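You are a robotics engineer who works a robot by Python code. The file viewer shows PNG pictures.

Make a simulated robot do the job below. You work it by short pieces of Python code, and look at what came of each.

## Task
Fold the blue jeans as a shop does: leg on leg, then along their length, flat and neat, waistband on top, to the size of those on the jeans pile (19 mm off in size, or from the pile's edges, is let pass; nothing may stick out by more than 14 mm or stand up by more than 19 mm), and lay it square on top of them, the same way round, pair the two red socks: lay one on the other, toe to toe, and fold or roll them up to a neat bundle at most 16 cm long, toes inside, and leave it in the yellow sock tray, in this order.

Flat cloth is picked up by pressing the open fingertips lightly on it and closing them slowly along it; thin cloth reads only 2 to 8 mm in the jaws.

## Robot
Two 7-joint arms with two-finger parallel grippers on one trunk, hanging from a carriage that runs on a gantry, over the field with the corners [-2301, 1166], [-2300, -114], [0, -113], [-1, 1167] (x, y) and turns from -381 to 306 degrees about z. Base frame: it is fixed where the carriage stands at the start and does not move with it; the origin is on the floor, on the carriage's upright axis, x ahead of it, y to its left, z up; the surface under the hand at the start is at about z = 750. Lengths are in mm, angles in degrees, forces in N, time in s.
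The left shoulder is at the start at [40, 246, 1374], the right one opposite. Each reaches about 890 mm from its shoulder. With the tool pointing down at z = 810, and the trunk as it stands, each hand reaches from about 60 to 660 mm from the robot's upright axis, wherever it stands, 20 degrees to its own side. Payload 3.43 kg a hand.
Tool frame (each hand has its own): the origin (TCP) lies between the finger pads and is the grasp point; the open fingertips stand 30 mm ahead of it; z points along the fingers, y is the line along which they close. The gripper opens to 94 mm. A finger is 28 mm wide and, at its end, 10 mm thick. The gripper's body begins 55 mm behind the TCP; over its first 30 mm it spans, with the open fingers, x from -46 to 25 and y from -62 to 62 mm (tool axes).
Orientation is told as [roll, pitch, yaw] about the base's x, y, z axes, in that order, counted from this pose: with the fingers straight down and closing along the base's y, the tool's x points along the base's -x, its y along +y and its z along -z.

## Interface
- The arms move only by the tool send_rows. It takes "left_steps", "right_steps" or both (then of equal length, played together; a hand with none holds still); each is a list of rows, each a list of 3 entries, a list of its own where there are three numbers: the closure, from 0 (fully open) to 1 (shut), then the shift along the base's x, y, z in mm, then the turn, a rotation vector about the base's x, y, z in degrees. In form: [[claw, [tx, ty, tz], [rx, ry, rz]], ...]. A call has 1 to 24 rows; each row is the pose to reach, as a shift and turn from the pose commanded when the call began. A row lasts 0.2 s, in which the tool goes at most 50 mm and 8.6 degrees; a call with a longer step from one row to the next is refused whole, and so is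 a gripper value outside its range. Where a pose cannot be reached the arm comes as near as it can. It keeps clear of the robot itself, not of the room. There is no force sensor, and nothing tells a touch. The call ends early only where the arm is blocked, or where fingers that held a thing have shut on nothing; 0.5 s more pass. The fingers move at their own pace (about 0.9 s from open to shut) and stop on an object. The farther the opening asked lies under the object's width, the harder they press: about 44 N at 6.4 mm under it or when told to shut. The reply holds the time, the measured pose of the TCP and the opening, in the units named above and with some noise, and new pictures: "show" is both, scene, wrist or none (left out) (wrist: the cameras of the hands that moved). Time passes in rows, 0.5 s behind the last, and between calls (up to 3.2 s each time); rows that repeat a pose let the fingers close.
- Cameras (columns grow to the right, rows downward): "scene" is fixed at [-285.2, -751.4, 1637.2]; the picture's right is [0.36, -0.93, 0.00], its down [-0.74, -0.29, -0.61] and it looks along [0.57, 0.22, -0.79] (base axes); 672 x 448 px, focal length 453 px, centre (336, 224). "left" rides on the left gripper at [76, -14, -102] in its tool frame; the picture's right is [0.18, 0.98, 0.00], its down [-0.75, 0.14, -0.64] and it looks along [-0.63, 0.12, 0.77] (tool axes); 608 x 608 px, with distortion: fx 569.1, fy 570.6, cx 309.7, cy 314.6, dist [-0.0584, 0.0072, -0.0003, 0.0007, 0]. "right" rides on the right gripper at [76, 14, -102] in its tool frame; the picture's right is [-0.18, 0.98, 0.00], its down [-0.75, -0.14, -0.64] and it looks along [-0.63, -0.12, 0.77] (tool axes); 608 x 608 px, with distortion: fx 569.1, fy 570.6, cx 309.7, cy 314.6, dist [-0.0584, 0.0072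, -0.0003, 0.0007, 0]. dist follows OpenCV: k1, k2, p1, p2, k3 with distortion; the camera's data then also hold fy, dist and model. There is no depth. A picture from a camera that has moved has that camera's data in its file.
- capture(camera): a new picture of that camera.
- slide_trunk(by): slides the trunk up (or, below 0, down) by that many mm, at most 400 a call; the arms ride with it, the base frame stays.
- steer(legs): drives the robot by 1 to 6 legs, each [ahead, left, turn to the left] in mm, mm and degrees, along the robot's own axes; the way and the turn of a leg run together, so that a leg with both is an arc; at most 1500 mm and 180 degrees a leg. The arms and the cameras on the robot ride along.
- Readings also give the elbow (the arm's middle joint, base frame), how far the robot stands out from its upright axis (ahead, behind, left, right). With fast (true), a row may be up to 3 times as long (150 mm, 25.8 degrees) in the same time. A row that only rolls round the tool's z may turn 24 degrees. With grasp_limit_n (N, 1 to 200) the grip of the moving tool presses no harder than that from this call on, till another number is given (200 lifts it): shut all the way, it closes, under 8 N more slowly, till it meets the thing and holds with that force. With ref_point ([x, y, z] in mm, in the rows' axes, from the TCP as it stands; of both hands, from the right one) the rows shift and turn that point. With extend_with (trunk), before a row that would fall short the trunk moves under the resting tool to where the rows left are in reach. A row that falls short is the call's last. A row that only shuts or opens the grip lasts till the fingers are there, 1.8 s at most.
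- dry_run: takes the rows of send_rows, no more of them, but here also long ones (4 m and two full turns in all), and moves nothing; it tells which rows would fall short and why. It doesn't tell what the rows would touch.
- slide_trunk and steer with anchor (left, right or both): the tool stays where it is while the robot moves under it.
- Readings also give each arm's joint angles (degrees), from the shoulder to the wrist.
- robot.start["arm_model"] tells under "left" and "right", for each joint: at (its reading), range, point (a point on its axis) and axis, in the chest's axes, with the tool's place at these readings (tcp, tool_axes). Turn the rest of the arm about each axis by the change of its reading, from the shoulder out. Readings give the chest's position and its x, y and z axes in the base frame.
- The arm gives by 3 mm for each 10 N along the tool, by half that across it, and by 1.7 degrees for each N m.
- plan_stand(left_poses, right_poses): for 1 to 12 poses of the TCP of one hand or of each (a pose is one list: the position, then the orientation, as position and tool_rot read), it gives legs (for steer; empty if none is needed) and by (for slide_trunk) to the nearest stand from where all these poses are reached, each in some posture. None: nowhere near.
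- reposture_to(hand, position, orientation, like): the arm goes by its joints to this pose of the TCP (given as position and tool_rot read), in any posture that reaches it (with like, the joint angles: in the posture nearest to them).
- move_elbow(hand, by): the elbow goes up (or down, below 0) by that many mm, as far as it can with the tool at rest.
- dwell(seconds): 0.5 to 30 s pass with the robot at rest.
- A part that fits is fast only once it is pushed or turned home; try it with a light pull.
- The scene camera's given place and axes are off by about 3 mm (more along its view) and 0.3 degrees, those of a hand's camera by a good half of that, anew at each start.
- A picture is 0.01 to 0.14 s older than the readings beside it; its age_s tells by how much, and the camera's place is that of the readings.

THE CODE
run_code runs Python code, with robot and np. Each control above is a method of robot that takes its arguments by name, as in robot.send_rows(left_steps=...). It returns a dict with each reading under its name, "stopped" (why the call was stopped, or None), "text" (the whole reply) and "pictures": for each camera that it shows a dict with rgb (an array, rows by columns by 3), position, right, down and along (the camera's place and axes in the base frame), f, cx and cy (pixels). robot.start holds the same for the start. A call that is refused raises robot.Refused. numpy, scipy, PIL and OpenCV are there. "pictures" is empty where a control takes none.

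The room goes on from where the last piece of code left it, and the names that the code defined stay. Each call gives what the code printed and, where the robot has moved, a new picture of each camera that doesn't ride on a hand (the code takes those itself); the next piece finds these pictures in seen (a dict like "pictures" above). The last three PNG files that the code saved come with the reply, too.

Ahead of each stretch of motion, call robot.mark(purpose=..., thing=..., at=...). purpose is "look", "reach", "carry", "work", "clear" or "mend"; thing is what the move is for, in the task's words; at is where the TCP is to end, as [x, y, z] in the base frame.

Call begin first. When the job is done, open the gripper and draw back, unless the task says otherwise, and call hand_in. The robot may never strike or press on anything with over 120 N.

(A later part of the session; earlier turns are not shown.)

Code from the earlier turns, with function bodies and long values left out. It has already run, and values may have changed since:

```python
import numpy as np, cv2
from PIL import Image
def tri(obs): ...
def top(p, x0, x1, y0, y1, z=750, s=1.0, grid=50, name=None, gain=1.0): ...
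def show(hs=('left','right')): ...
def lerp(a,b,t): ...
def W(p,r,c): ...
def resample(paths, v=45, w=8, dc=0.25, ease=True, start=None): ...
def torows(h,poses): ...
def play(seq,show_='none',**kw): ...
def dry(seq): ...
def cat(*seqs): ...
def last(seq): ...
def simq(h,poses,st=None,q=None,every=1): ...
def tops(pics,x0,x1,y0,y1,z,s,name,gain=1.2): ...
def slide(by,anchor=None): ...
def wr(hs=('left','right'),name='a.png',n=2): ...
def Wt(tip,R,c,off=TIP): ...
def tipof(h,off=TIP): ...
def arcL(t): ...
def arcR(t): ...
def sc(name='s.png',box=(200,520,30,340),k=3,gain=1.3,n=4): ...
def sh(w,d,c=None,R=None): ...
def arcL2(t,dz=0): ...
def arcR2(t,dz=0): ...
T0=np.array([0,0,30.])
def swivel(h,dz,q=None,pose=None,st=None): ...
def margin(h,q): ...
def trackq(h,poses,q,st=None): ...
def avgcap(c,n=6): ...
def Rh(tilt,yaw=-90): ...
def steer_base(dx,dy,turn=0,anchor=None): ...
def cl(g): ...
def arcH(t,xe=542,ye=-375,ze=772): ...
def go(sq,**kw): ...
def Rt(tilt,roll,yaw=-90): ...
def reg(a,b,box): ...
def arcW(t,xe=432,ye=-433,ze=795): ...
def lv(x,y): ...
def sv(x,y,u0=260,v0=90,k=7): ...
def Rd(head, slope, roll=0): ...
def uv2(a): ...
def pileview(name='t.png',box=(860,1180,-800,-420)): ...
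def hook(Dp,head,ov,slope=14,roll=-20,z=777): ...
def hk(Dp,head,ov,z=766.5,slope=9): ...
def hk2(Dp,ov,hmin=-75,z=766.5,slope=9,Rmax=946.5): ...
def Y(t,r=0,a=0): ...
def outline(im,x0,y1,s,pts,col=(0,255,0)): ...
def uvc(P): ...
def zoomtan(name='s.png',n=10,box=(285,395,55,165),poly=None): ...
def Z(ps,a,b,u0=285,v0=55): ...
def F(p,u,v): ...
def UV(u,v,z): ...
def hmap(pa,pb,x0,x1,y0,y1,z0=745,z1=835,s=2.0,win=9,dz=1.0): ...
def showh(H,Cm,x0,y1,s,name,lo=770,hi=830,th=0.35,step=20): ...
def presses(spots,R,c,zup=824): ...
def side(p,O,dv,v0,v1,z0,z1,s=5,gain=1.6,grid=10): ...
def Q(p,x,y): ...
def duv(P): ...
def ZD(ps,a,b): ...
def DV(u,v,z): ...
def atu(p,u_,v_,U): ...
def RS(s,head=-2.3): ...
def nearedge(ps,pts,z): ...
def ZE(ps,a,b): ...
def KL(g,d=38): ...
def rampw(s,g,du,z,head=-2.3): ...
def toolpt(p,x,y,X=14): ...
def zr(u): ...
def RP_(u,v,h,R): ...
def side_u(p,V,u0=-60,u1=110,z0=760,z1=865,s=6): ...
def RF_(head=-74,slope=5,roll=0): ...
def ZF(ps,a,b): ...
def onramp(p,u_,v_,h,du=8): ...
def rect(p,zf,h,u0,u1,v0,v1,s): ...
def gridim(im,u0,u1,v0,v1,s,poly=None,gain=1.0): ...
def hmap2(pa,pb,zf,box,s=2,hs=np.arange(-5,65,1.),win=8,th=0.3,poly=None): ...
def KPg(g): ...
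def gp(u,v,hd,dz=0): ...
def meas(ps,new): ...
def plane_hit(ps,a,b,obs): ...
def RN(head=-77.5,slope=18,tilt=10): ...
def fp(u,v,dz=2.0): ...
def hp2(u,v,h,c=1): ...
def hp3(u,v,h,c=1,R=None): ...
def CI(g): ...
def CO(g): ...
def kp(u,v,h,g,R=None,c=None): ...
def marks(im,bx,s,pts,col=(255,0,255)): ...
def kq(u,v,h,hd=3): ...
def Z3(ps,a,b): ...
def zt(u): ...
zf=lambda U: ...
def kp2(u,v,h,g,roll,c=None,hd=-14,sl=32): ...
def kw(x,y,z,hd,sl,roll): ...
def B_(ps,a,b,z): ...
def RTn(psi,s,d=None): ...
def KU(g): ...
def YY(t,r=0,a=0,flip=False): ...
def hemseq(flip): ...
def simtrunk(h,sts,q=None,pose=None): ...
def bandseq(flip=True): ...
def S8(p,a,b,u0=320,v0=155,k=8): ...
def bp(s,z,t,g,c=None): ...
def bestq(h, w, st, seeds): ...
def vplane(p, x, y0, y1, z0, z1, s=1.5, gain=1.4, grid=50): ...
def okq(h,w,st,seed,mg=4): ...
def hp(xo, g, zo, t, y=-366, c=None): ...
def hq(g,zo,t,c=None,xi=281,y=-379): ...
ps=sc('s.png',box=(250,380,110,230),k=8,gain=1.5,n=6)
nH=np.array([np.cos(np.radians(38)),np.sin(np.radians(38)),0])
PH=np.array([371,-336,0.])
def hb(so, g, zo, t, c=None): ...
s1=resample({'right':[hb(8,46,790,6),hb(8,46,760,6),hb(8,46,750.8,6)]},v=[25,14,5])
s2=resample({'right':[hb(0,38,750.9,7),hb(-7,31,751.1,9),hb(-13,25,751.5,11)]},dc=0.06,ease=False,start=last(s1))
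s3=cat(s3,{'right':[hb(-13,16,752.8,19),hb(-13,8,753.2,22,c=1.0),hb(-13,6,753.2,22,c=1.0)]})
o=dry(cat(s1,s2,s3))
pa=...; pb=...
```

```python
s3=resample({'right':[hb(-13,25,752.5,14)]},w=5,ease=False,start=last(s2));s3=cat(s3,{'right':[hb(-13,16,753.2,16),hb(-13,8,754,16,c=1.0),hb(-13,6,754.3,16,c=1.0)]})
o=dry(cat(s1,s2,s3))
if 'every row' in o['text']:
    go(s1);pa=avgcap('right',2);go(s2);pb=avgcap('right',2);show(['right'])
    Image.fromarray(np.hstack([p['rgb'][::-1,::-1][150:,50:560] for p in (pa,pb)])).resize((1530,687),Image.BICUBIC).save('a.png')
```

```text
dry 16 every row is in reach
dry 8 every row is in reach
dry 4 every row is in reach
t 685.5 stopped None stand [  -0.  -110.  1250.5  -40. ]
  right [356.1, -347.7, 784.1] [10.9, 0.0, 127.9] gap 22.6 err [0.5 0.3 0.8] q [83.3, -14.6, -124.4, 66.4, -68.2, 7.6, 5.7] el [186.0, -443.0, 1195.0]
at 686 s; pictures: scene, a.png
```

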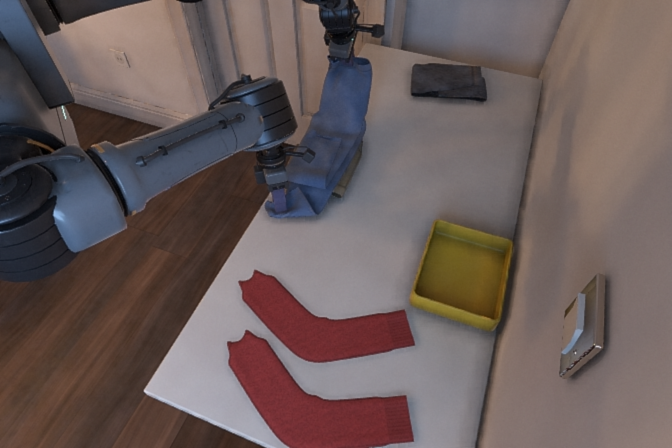

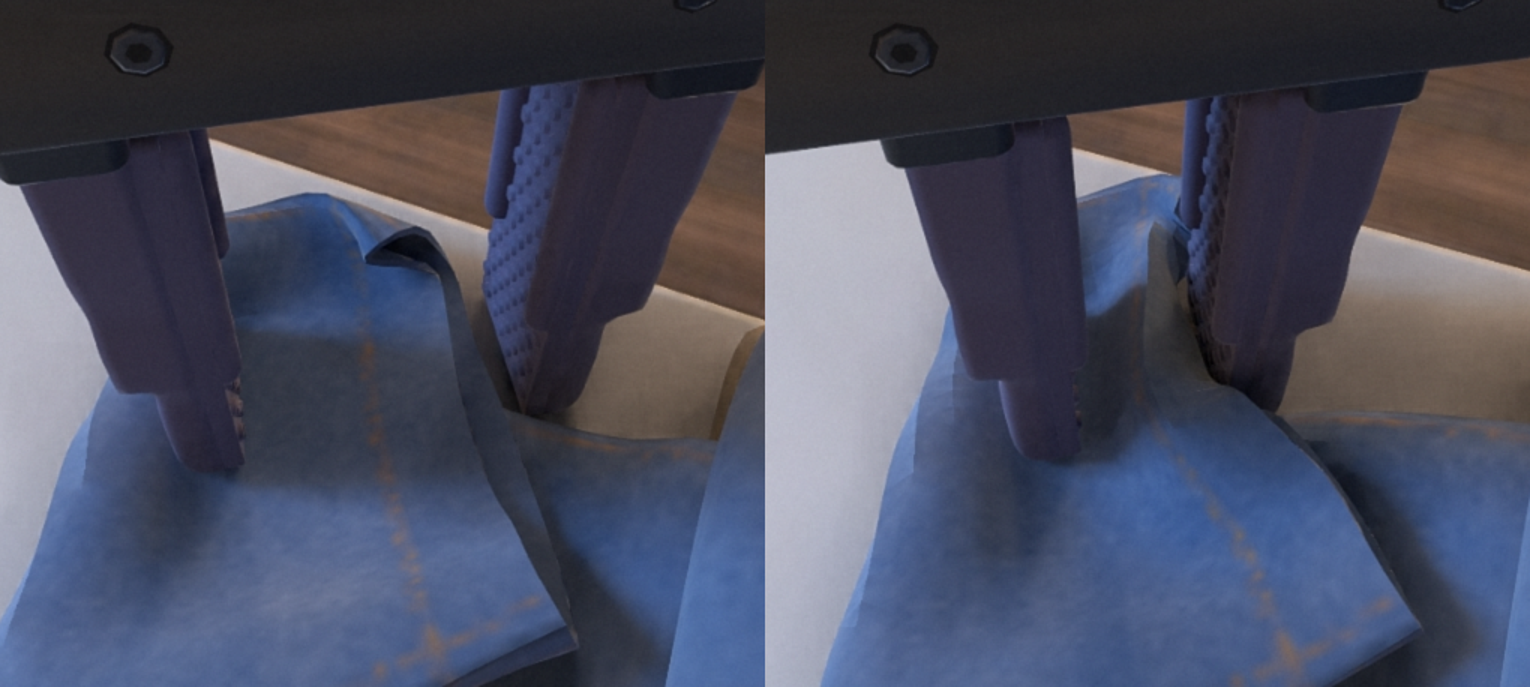

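```python
go(s3,grasp_limit_n=14);show(['right']);pa=avgcap('right',2)
robot.mark(purpose='work',thing='blue jeans: lower hem folded up',at=[515,-367,825])
go(resample({'right':[Wt((360,-350,785),YY(-10,0,30,True),1,T0),Wt((375,-358,825),YY(-4,0,15,True),1,T0)]},v=14));show(['right']);pb=avgcap('right',2)
Image.fromarray(np.hstack([p['rgb'][::-1,::-1][150:,50:560] for p in (pa,pb)])).resize((1530,687),Image.BICUBIC).save('a.png')
ps=sc('s.png',box=(250,380,110,230),k=8,gain=1.5,n=4)
```

```text
dry 4 every row is in reach
t 687.5 stopped None stand [-1.0000e-01 -1.1000e+02  1.2505e+03 -4.0000e+01]
  right [365.0, -340.5, 784.5] [16.0, 0.1, 127.9] gap 10.2 err [0.  0.2 0.5] q [81.5, -22.3, -127.7, 55.5, -72.9, 13.0, 2.5] el [198.0, -400.0, 1187.0]
dry 7 every row is in reach
t 689.7 stopped None stand [-2.0000e-01 -1.1000e+02  1.2505e+03 -4.0000e+01]
  right [377.1, -357.4, 854.5] [4.1, -0.1, 105.0] gap 5.6 err [ 0.1  0.1 -0.4] q [87.7, -5.7, -112.3, 74.2, -71.8, 5.5, 25.7] el [168.0, -491.0, 1225.0]
at 690 s; pictures: scene, a.png, s.png
```

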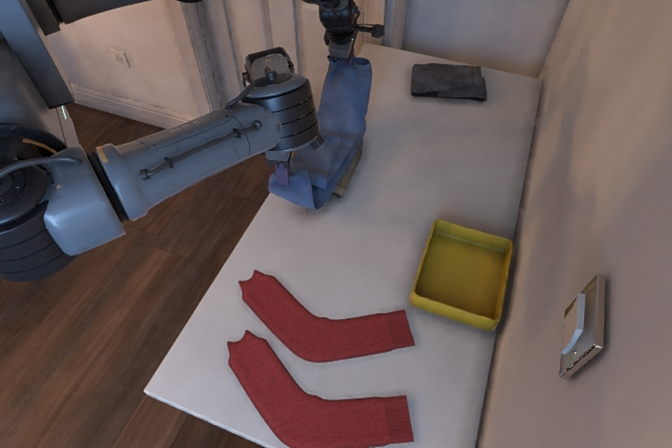

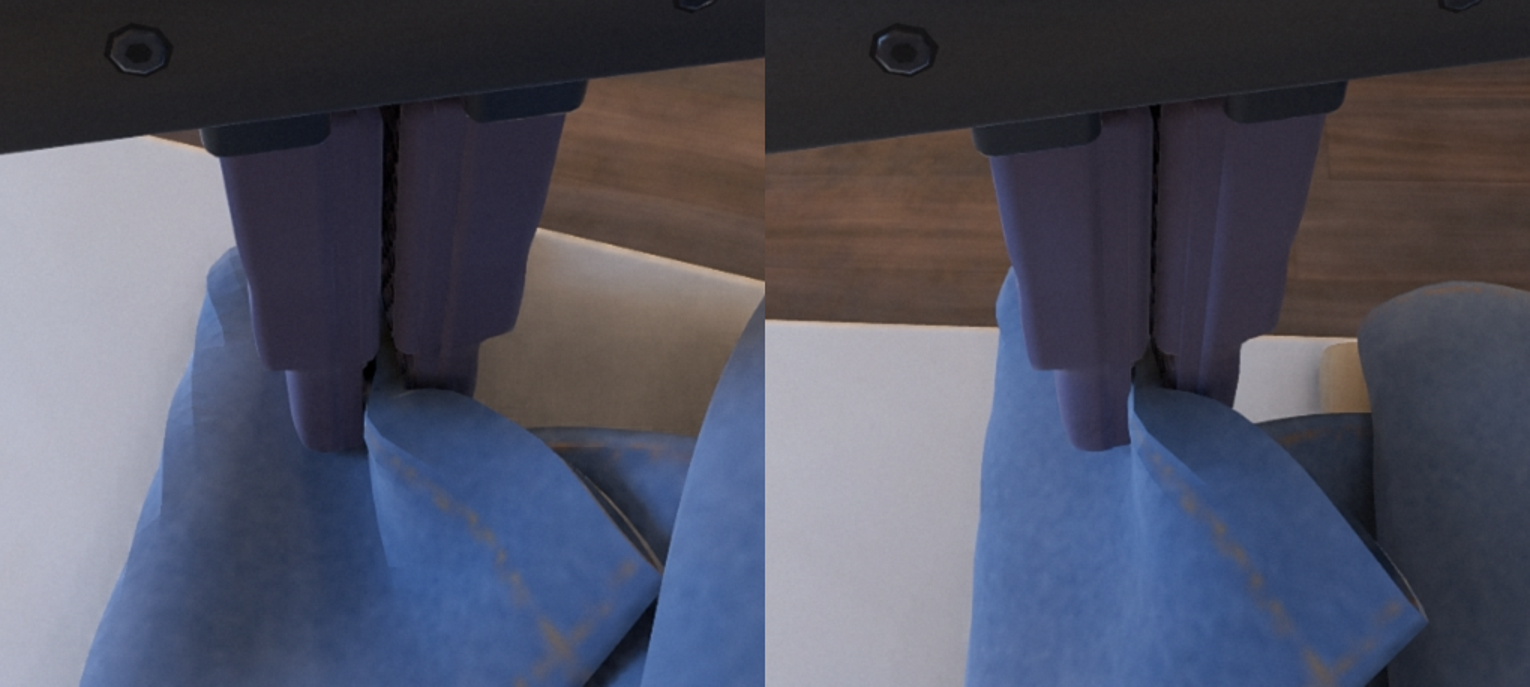

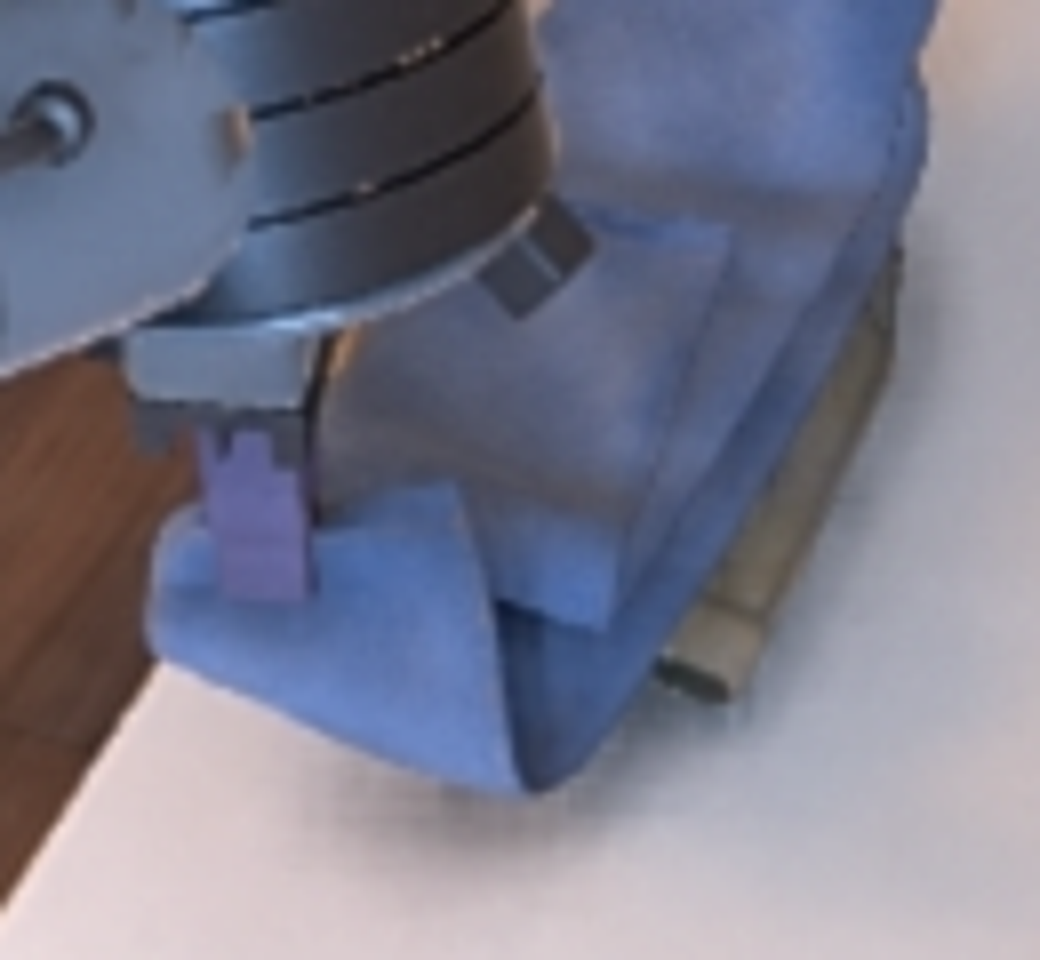

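```python
arc=[Wt((392,-364,868),YY(0,0,6,True),1,T0),Wt((440,-367,872),YY(2,0,3,True),1,T0),Wt((485,-367,842),YY(7,0,3,True),1,T0),Wt((510,-366,808),YY(11,0,3,True),1,T0)]
go(resample({'right':arc},v=15));show(['right']);pb=avgcap('right',3)
Image.fromarray(pb['rgb'][::-1,::-1]).resize((900,900),Image.BICUBIC).save('a.png')
ps=sc('s.png',box=(250,380,110,230),k=8,gain=1.5,n=8)
top(ps,340,680,-520,-280,z=790,s=4,gain=1.5,name='t.png');
```

```text
dry 14 every row is in reach
t 692.9 stopped None stand [-3.0000e-01 -1.1030e+02  1.2536e+03 -4.0000e+01]
  right [504.7, -366.9, 837.6] [-11.0, 0.0, 93.0] gap 5.6 err [ 0.4 -0.6  0.2] q [83.1, -17.0, -117.4, 45.6, -56.6, 7.8, 25.6] el [192.0, -429.0, 1201.0]
at 693 s; pictures: scene, a.png, s.png, t.png
```

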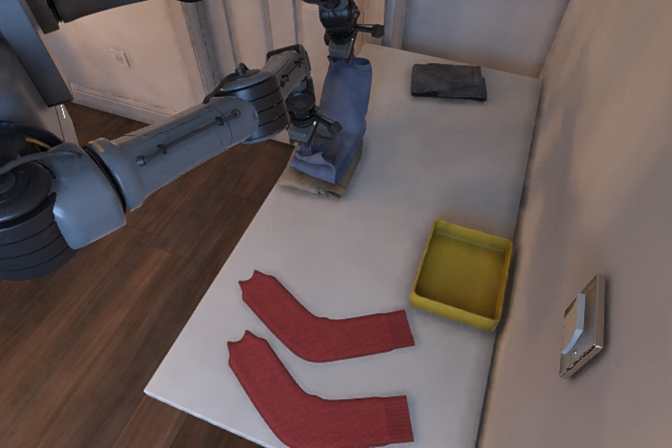

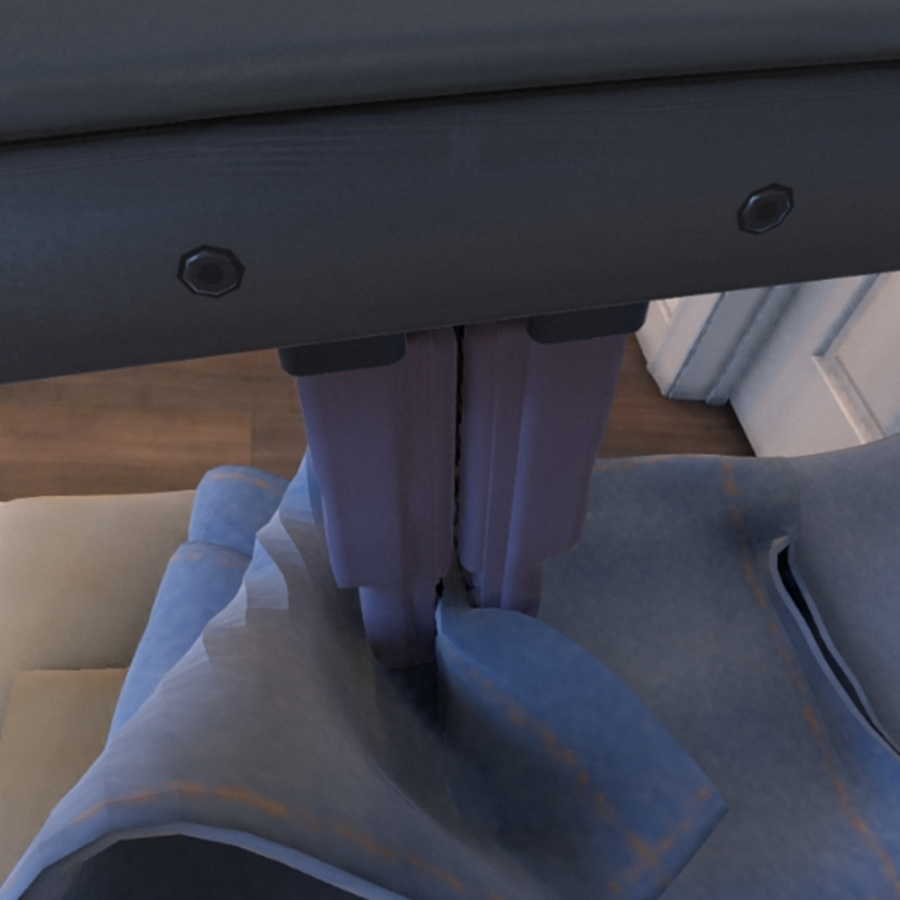

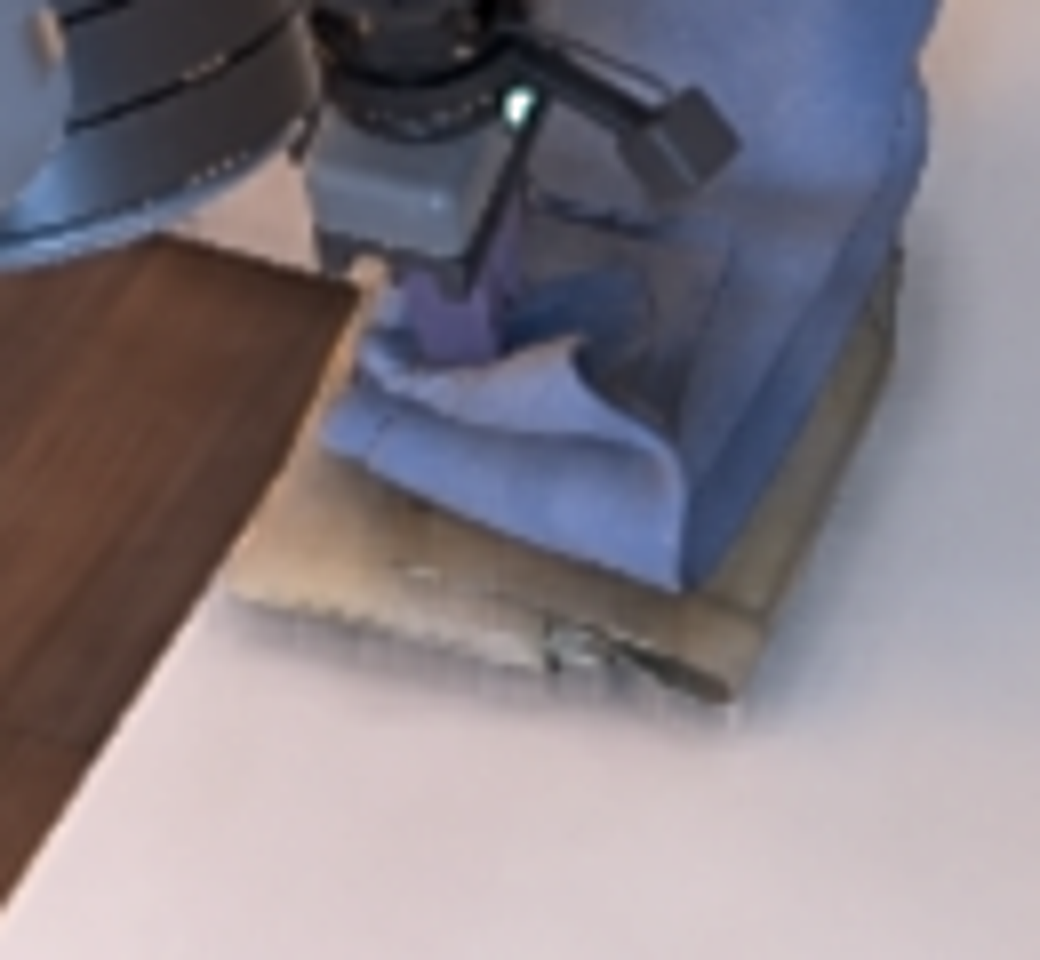

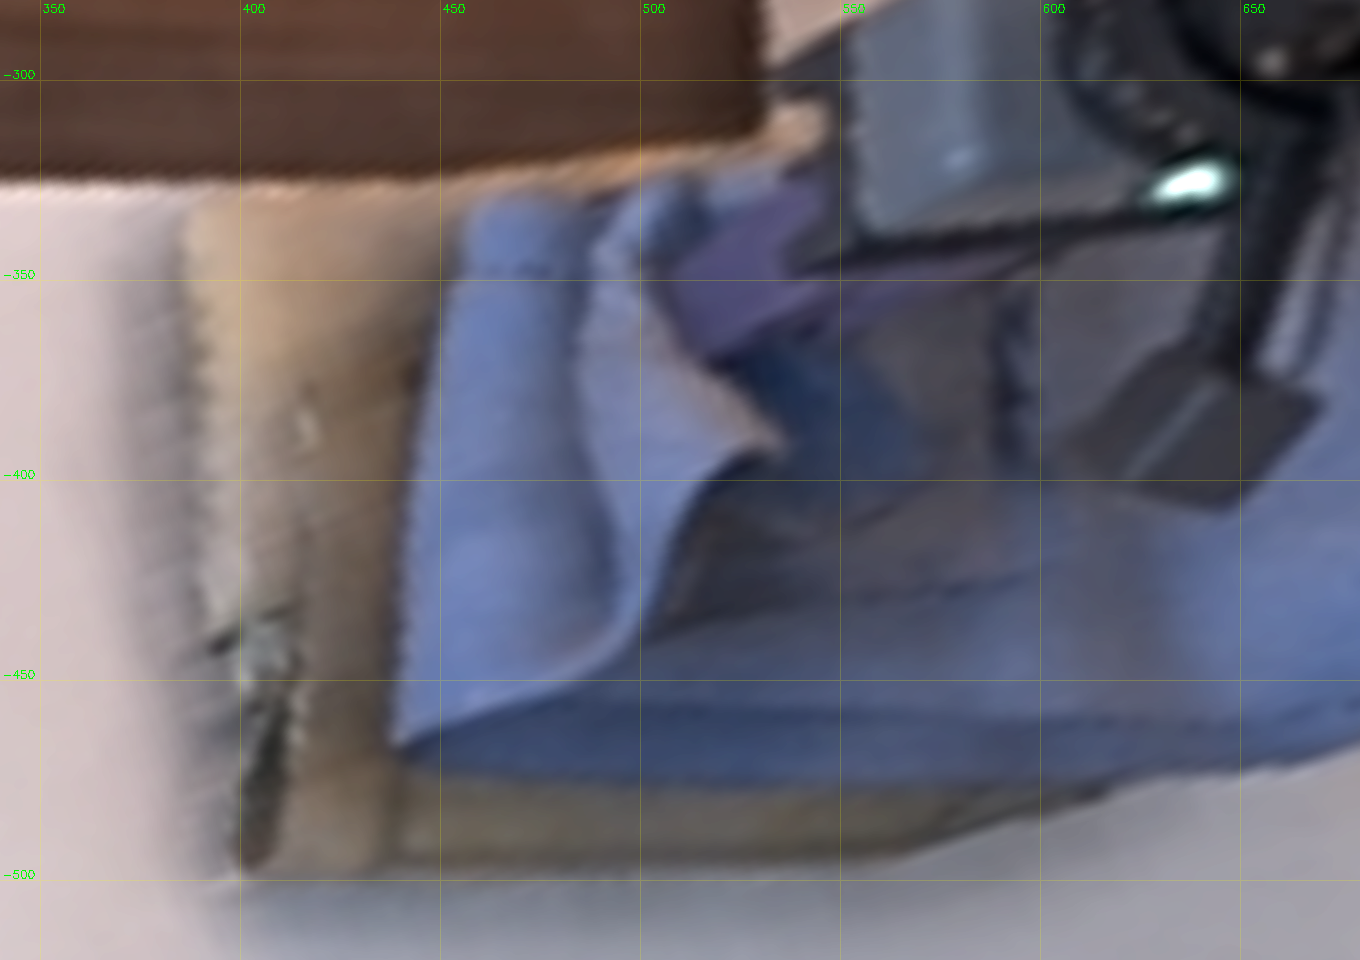

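```python
robot.mark(purpose='mend',thing='blue jeans: lower leg back off the fold',at=[352,-352,795])
arc=[Wt((485,-366,835),YY(8,0,3,True),1,T0),Wt((445,-364,850),YY(6,0,3,True),1,T0),Wt((400,-360,835),YY(8,0,8,True),1,T0),Wt((368,-356,805),YY(12,0,12,True),1,T0),Wt((355,-353,778),YY(16,0,15,True),1,T0)]
go(resample({'right':arc},v=14));show(['right']);pb=avgcap('right',3)
Image.fromarray(pb['rgb'][::-1,::-1]).resize((900,900),Image.BICUBIC).save('a.png')
ps=sc('s.png',box=(250,380,110,230),k=8,gain=1.5,n=8)
```

```text
dry 16 every row is in reach
t 696.8 stopped None stand [  -0.  -110.  1250.3  -40. ]
  right [347.8, -354.4, 807.0] [-16.1, 0.0, 105.0] gap 5.3 err [0.8 0.7 0.2] q [83.6, 9.8, -117.1, 96.2, -48.1, -17.0, 27.3] el [109.0, -563.0, 1198.0]
at 697 s; pictures: scene, a.png, s.png
```

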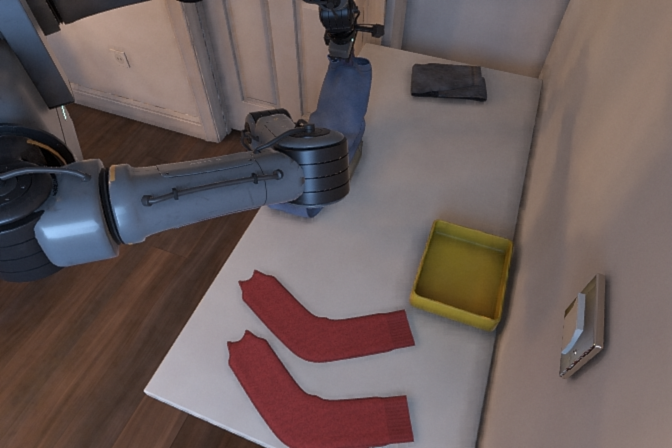

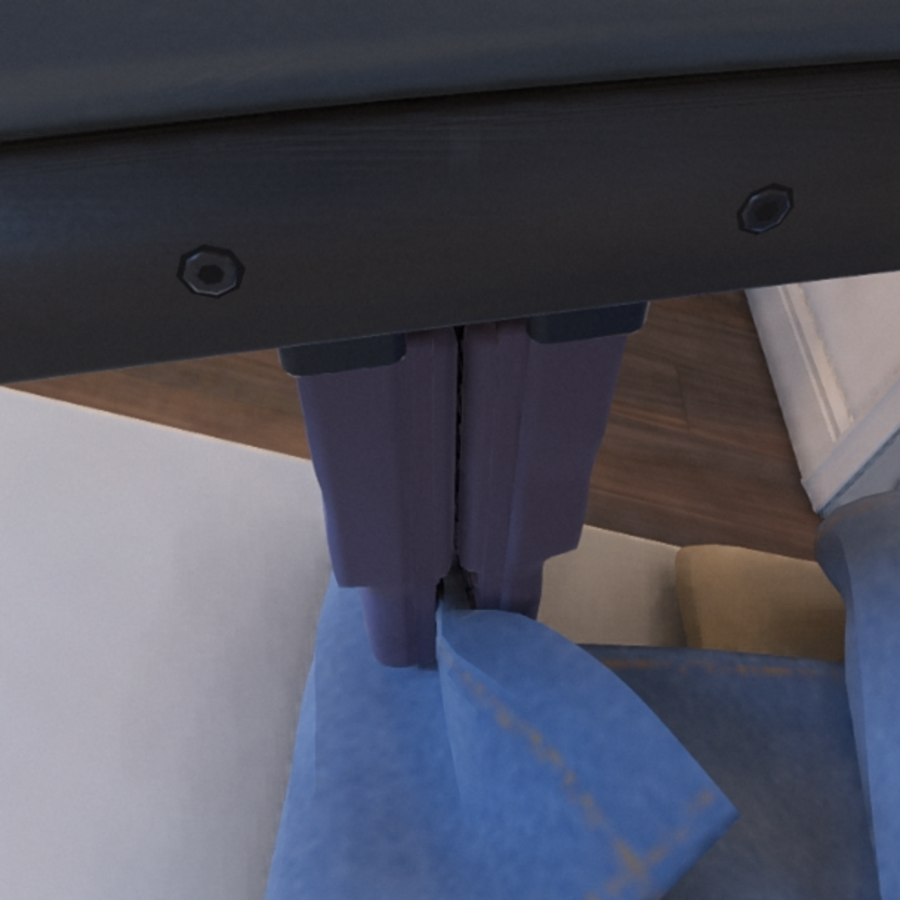

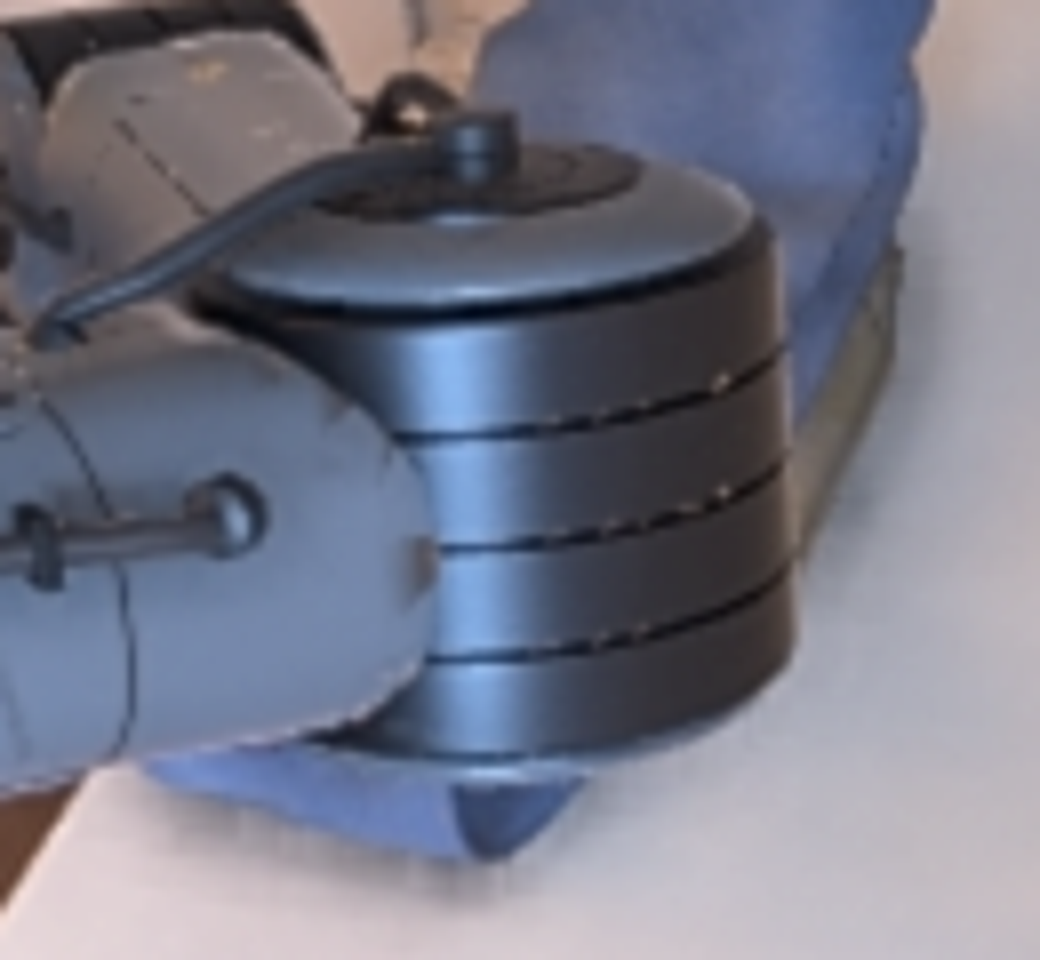

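```python
s1=resample({'right':[Wt((352,-353,770),YY(8,0,15,True),1,T0),Wt((358,-352,772),YY(2,0,15,True),cl(26),T0),Wt((364,-350,780),YY(-2,0,15,True),cl(56),T0),Wt((366,-365,815),YY(0,0,15,True),cl(60),T0)]},v=[10,10,10,16],dc=0.12)
go(s1,grasp_limit_n=200);show(['right']);pb=avgcap('right',3)
Image.fromarray(np.clip(pb['rgb'][::-1,::-1]*1.3,0,255).astype(np.uint8)).resize((1216,1216),Image.BICUBIC).save('a.png')
ps=sc('s.png',box=(250,380,110,230),k=8,gain=1.5,n=8)
```

```text
dry 10 every row is in reach
t 699.3 stopped None stand [-1.0000e-01 -1.0990e+02  1.2503e+03 -4.0000e+01]
  right [366.8, -364.7, 845.0] [-0.1, 0.0, 105.0] gap 59.5 err [0.8 0.3 0. ] q [88.0, -0.8, -113.6, 81.5, -66.3, 1.3, 28.0] el [153.0, -516.0, 1226.0]
at 699 s; pictures: scene, a.png, s.png
```

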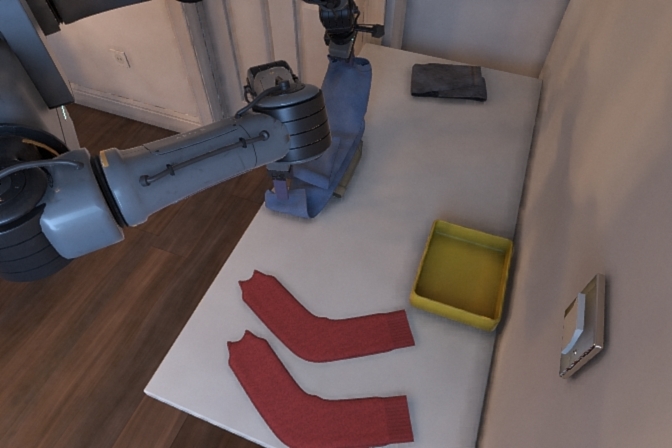

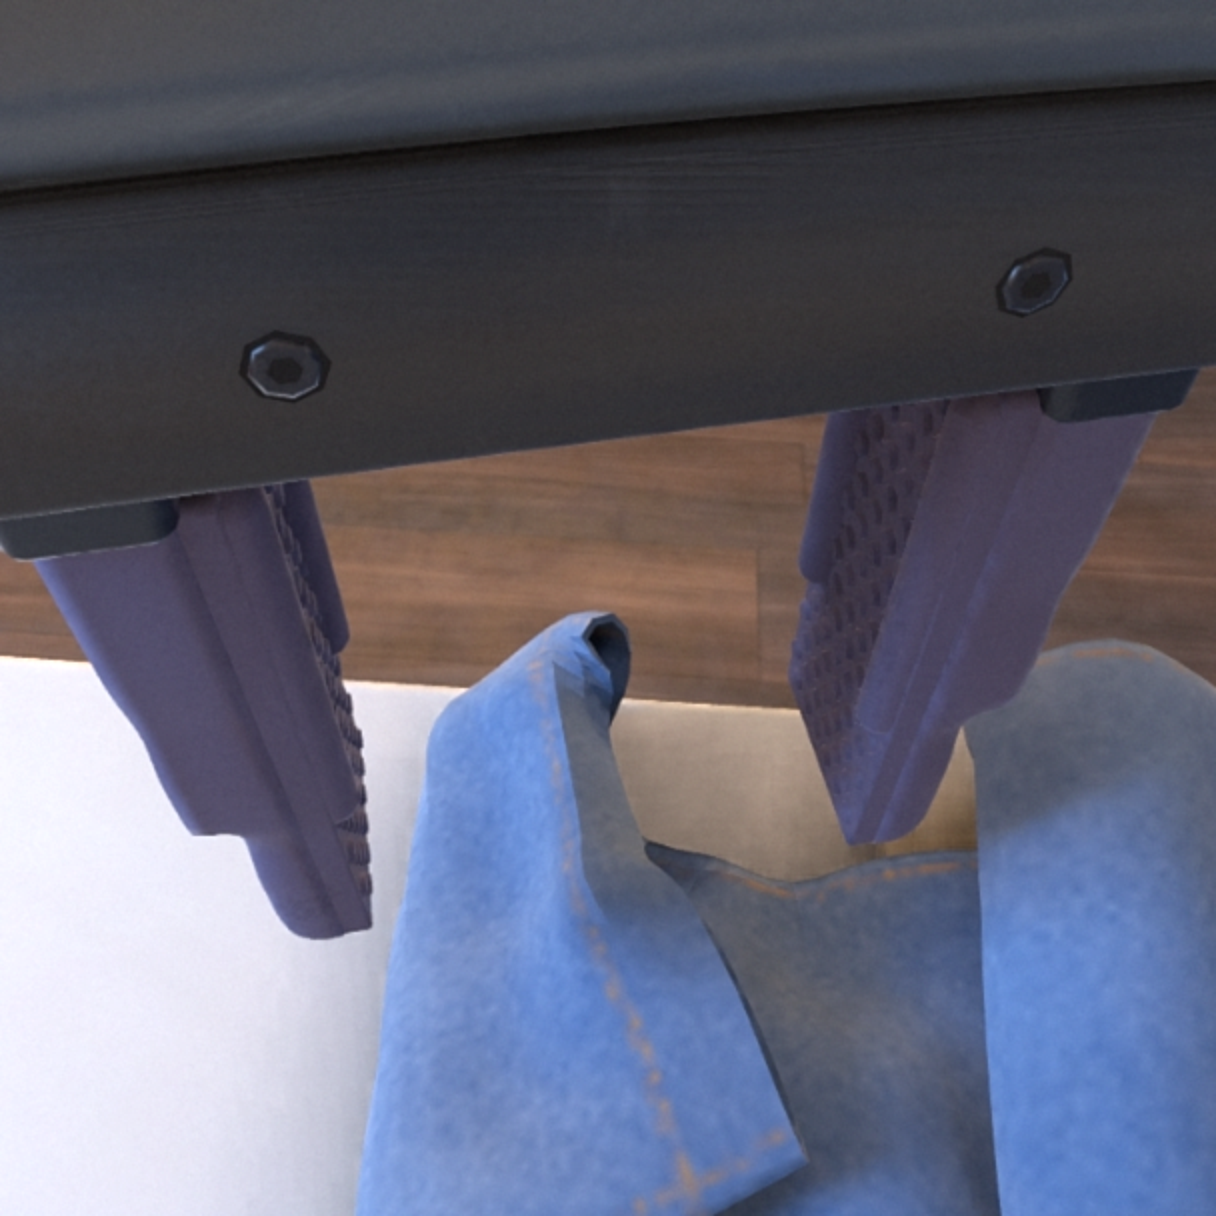

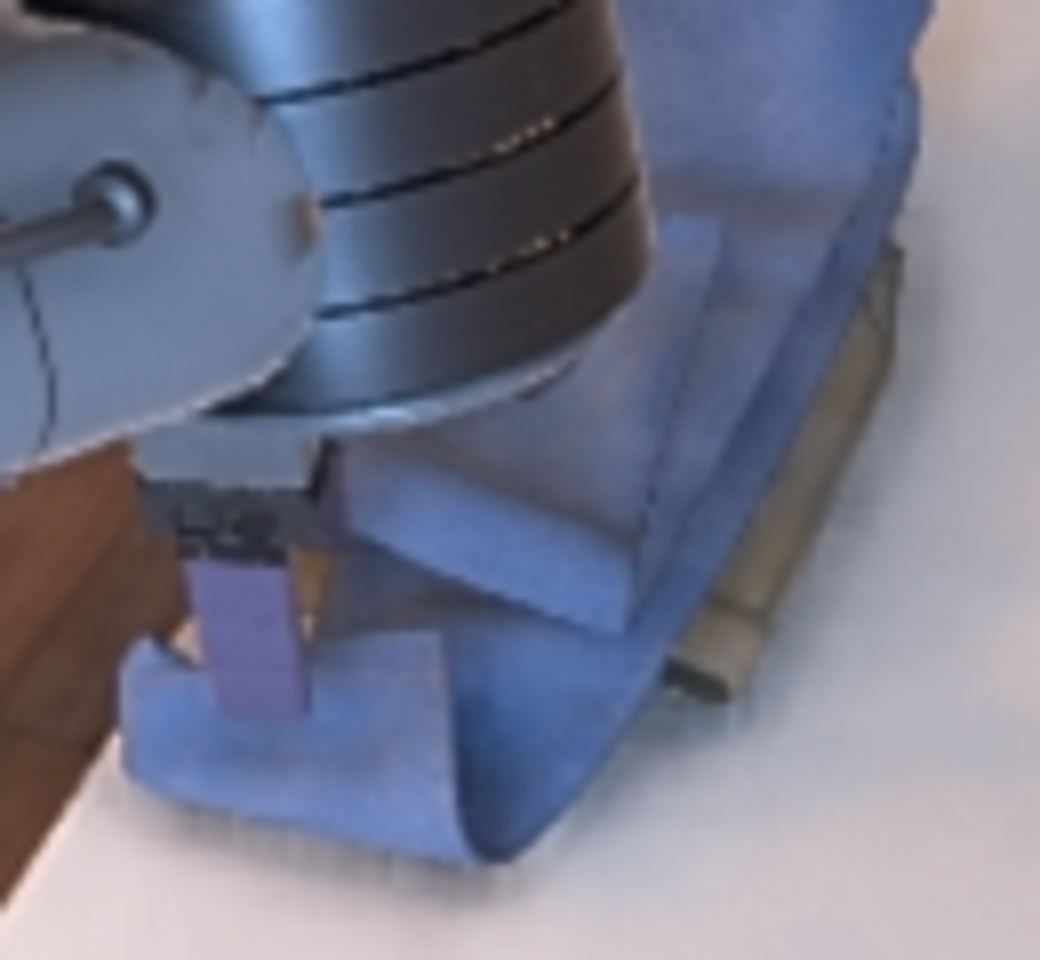

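```python
for nm,a,b in (('inner corner',(440,632),(807,1160)),('outer corner',(148,635),(605,612))):
    X,e=tri([S8(ps,*a,250,110,8),F(pb,b[0]/2,b[1]/2)]);print(nm,X.round(1),np.round(e,1))
Image.fromarray(np.hstack([top(pb,310,460,-420,-290,z=z,s=4,gain=1.3) for z in (756,772,788)])).save('t.png')
Image.fromarray(np.hstack([top(ps,300,640,-520,-290,z=z,s=2.8,gain=1.5) for z in (770,790)])).save('s.png')
```

```text
inner corner [ 398.  -402.2  786.7] [1.3 1.3]
outer corner [ 365.  -313.7  784.9] [0.8 0.8]
at 699 s; pictures: t.png, s.png
```

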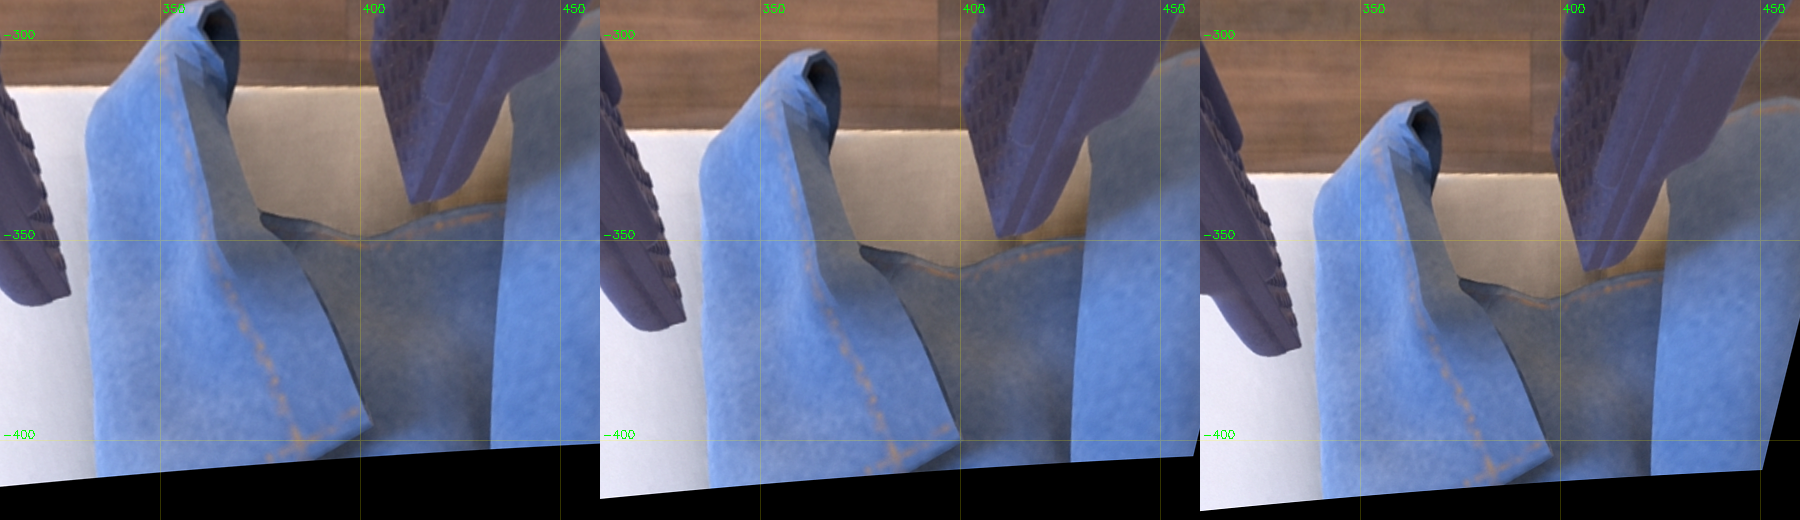

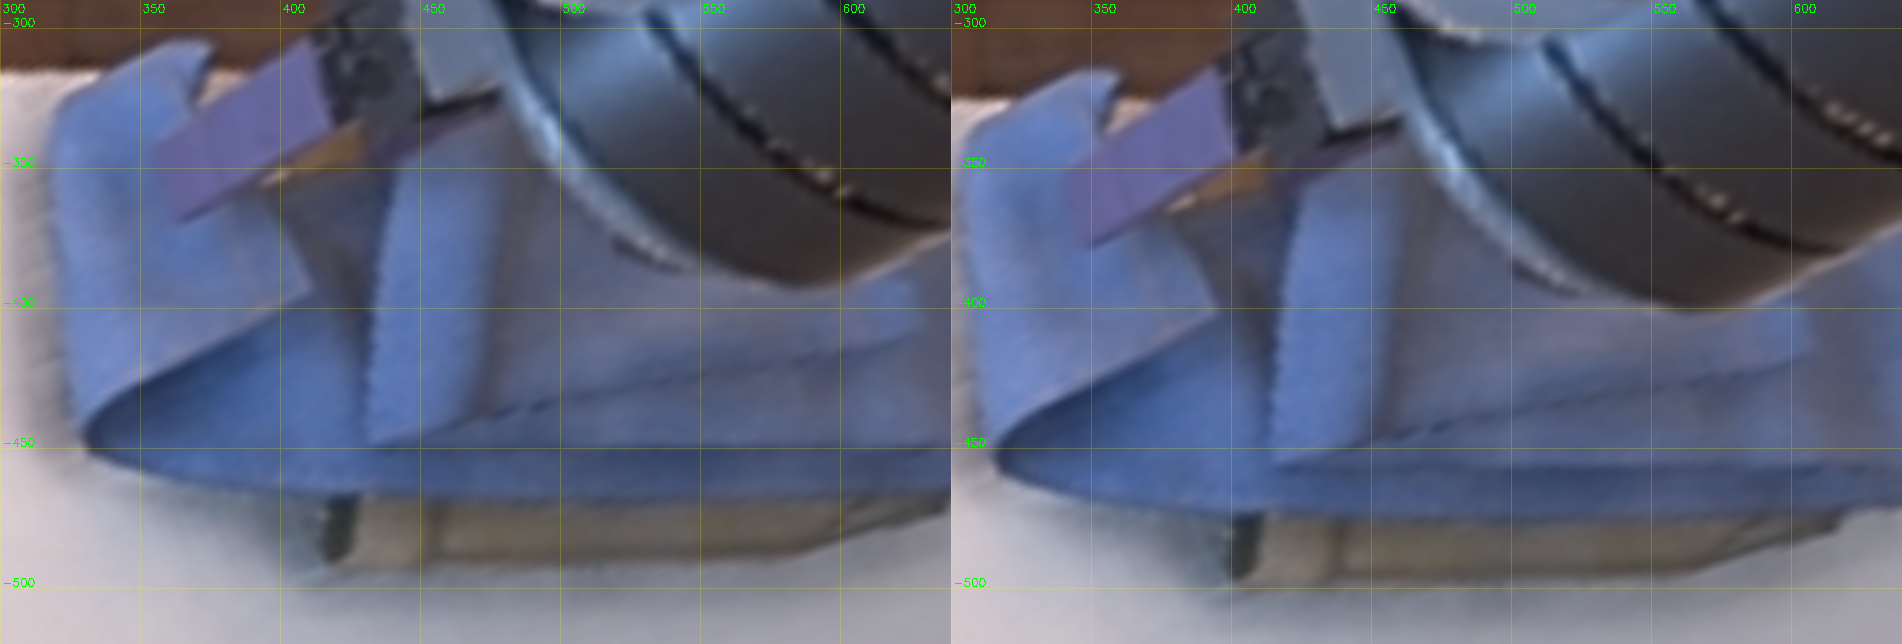

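```python
robot.mark(purpose='reach',thing='blue jeans: hem of the lower leg',at=[358,-371,810])
R_=YY(0,0,14,True)
s1=resample({'right':[Wt((363,-370,800),R_,cl(76),T0),Wt((363,-370,780),R_,cl(76),T0)]},v=[12,8])
s2=resample({'right':[Wt((361,-371,779.5),R_,cl(45),T0),Wt((358,-371,780),R_,cl(22),T0)]},dc=0.09,ease=False,start=last(s1))
go(s1);pa=avgcap('right',2);go(s2);pb=avgcap('right',2);show(['right'])
Image.fromarray(np.clip(np.hstack([p['rgb'][::-1,::-1][150:,:] for p in (pa,pb)])*1.3,0,255).astype(np.uint8)).resize((1824,687),Image.BICUBIC).save('a.png')
```

```text
dry 5 every row is in reach
dry 7 every row is in reach
t 703.3 stopped None stand [-2.0000e-01 -1.1010e+02  1.2498e+03 -4.0000e+01]
  right [358.6, -370.7, 809.6] [0.1, 0.0, 104.0] gap 22.3 err [ 0.6  0.3 -0.4] q [85.0, -0.7, -116.5, 79.8, -63.1, -0.4, 27.5] el [150.0, -516.0, 1206.0]
at 704 s; pictures: scene, a.png
```

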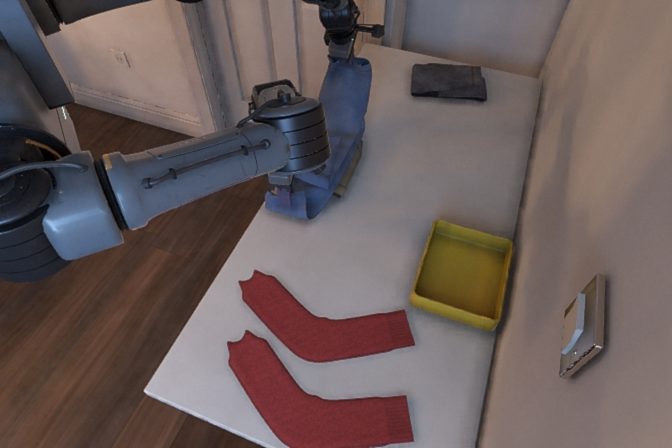

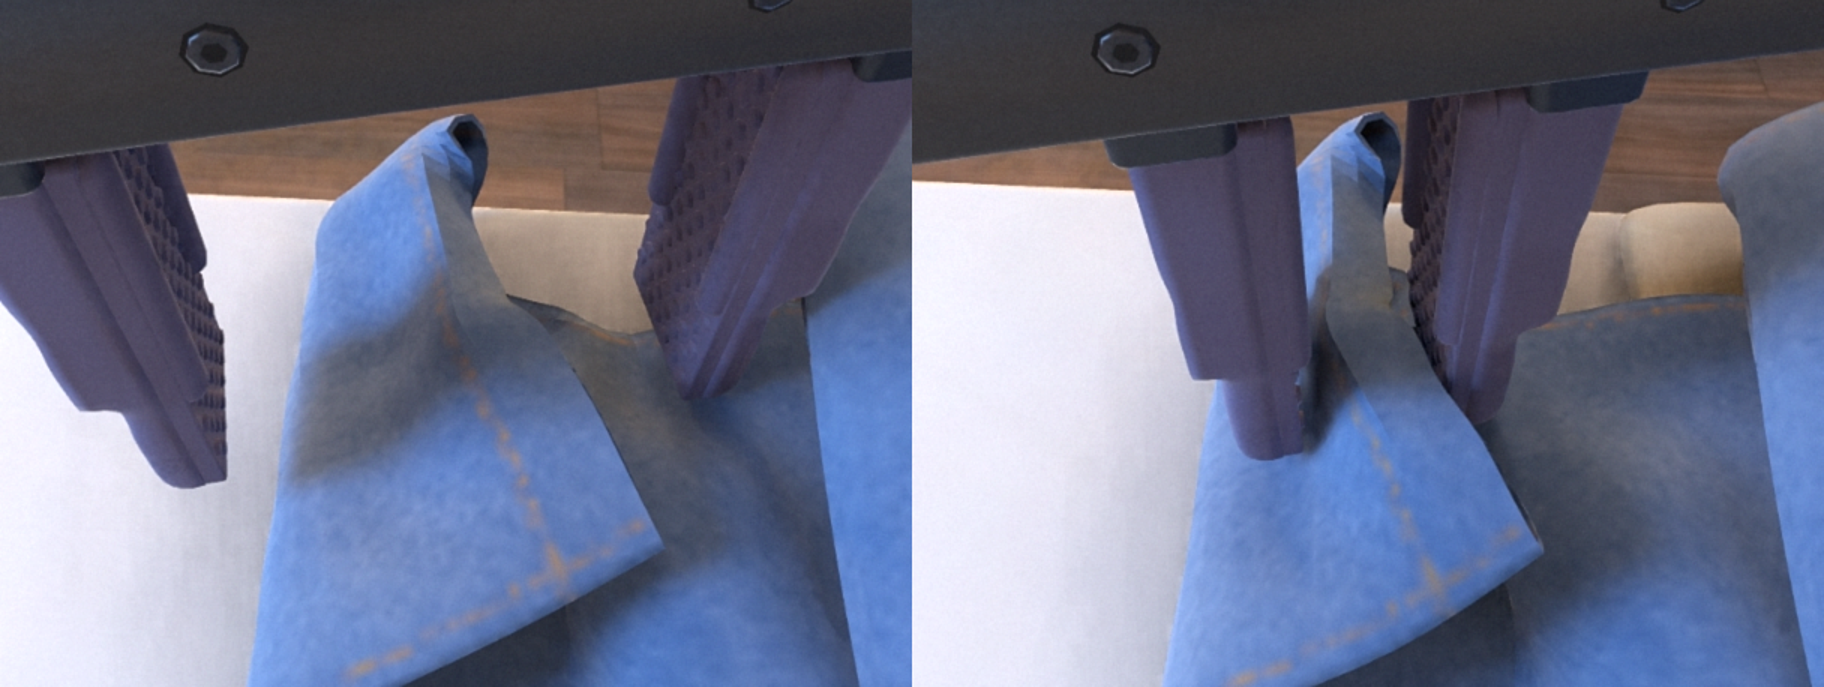

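```python
s3={'right':[Wt((358.5,-374,777.5),R_,cl(21),T0),Wt((357,-375,777),R_,cl(13),T0),Wt((356,-375,777),R_,1,T0),Wt((356,-375,777),R_,1,T0)]}
go(s3,grasp_limit_n=14);show(['right']);pa=avgcap('right',2)
robot.mark(purpose='work',thing='blue jeans: lower hem folded up',at=[520,-380,825])
go(resample({'right':[Wt((358,-378,820),YY(0,0,10,True),1,T0),Wt((375,-380,865),YY(0,0,5,True),1,T0)]},v=14));show(['right']);pb=avgcap('right',2)
Image.fromarray(np.clip(np.hstack([p['rgb'][::-1,::-1][150:,:] for p in (pa,pb)])*1.3,0,255).astype(np.uint8)).resize((1824,687),Image.BICUBIC).save('a.png')
ps=sc('s.png',box=(250,380,110,230),k=8,gain=1.5,n=4)
```

```text
dry 4 every row is in reach
t 705.1 stopped None stand [-2.0000e-01 -1.1000e+02  1.2498e+03 -4.0000e+01]
  right [356.5, -375.0, 806.7] [0.1, 0.0, 104.0] gap 9.6 err [ 0.5  0.  -0.3] q [84.8, -0.1, -116.8, 79.9, -62.8, -0.6, 27.1] el [148.0, -519.0, 1205.0]
dry 8 every row is in reach
t 707.1 stopped None stand [-2.0000e-01 -1.1000e+02  1.2508e+03 -4.0000e+01]
  right [375.1, -380.0, 895.3] [-0.2, 0.1, 95.2] gap 9.6 err [0.1 0.  0.3] q [92.3, 1.3, -109.8, 83.1, -70.5, 4.5, 37.1] el [146.0, -526.0, 1254.0]
at 707 s; pictures: scene, a.png, s.png
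```

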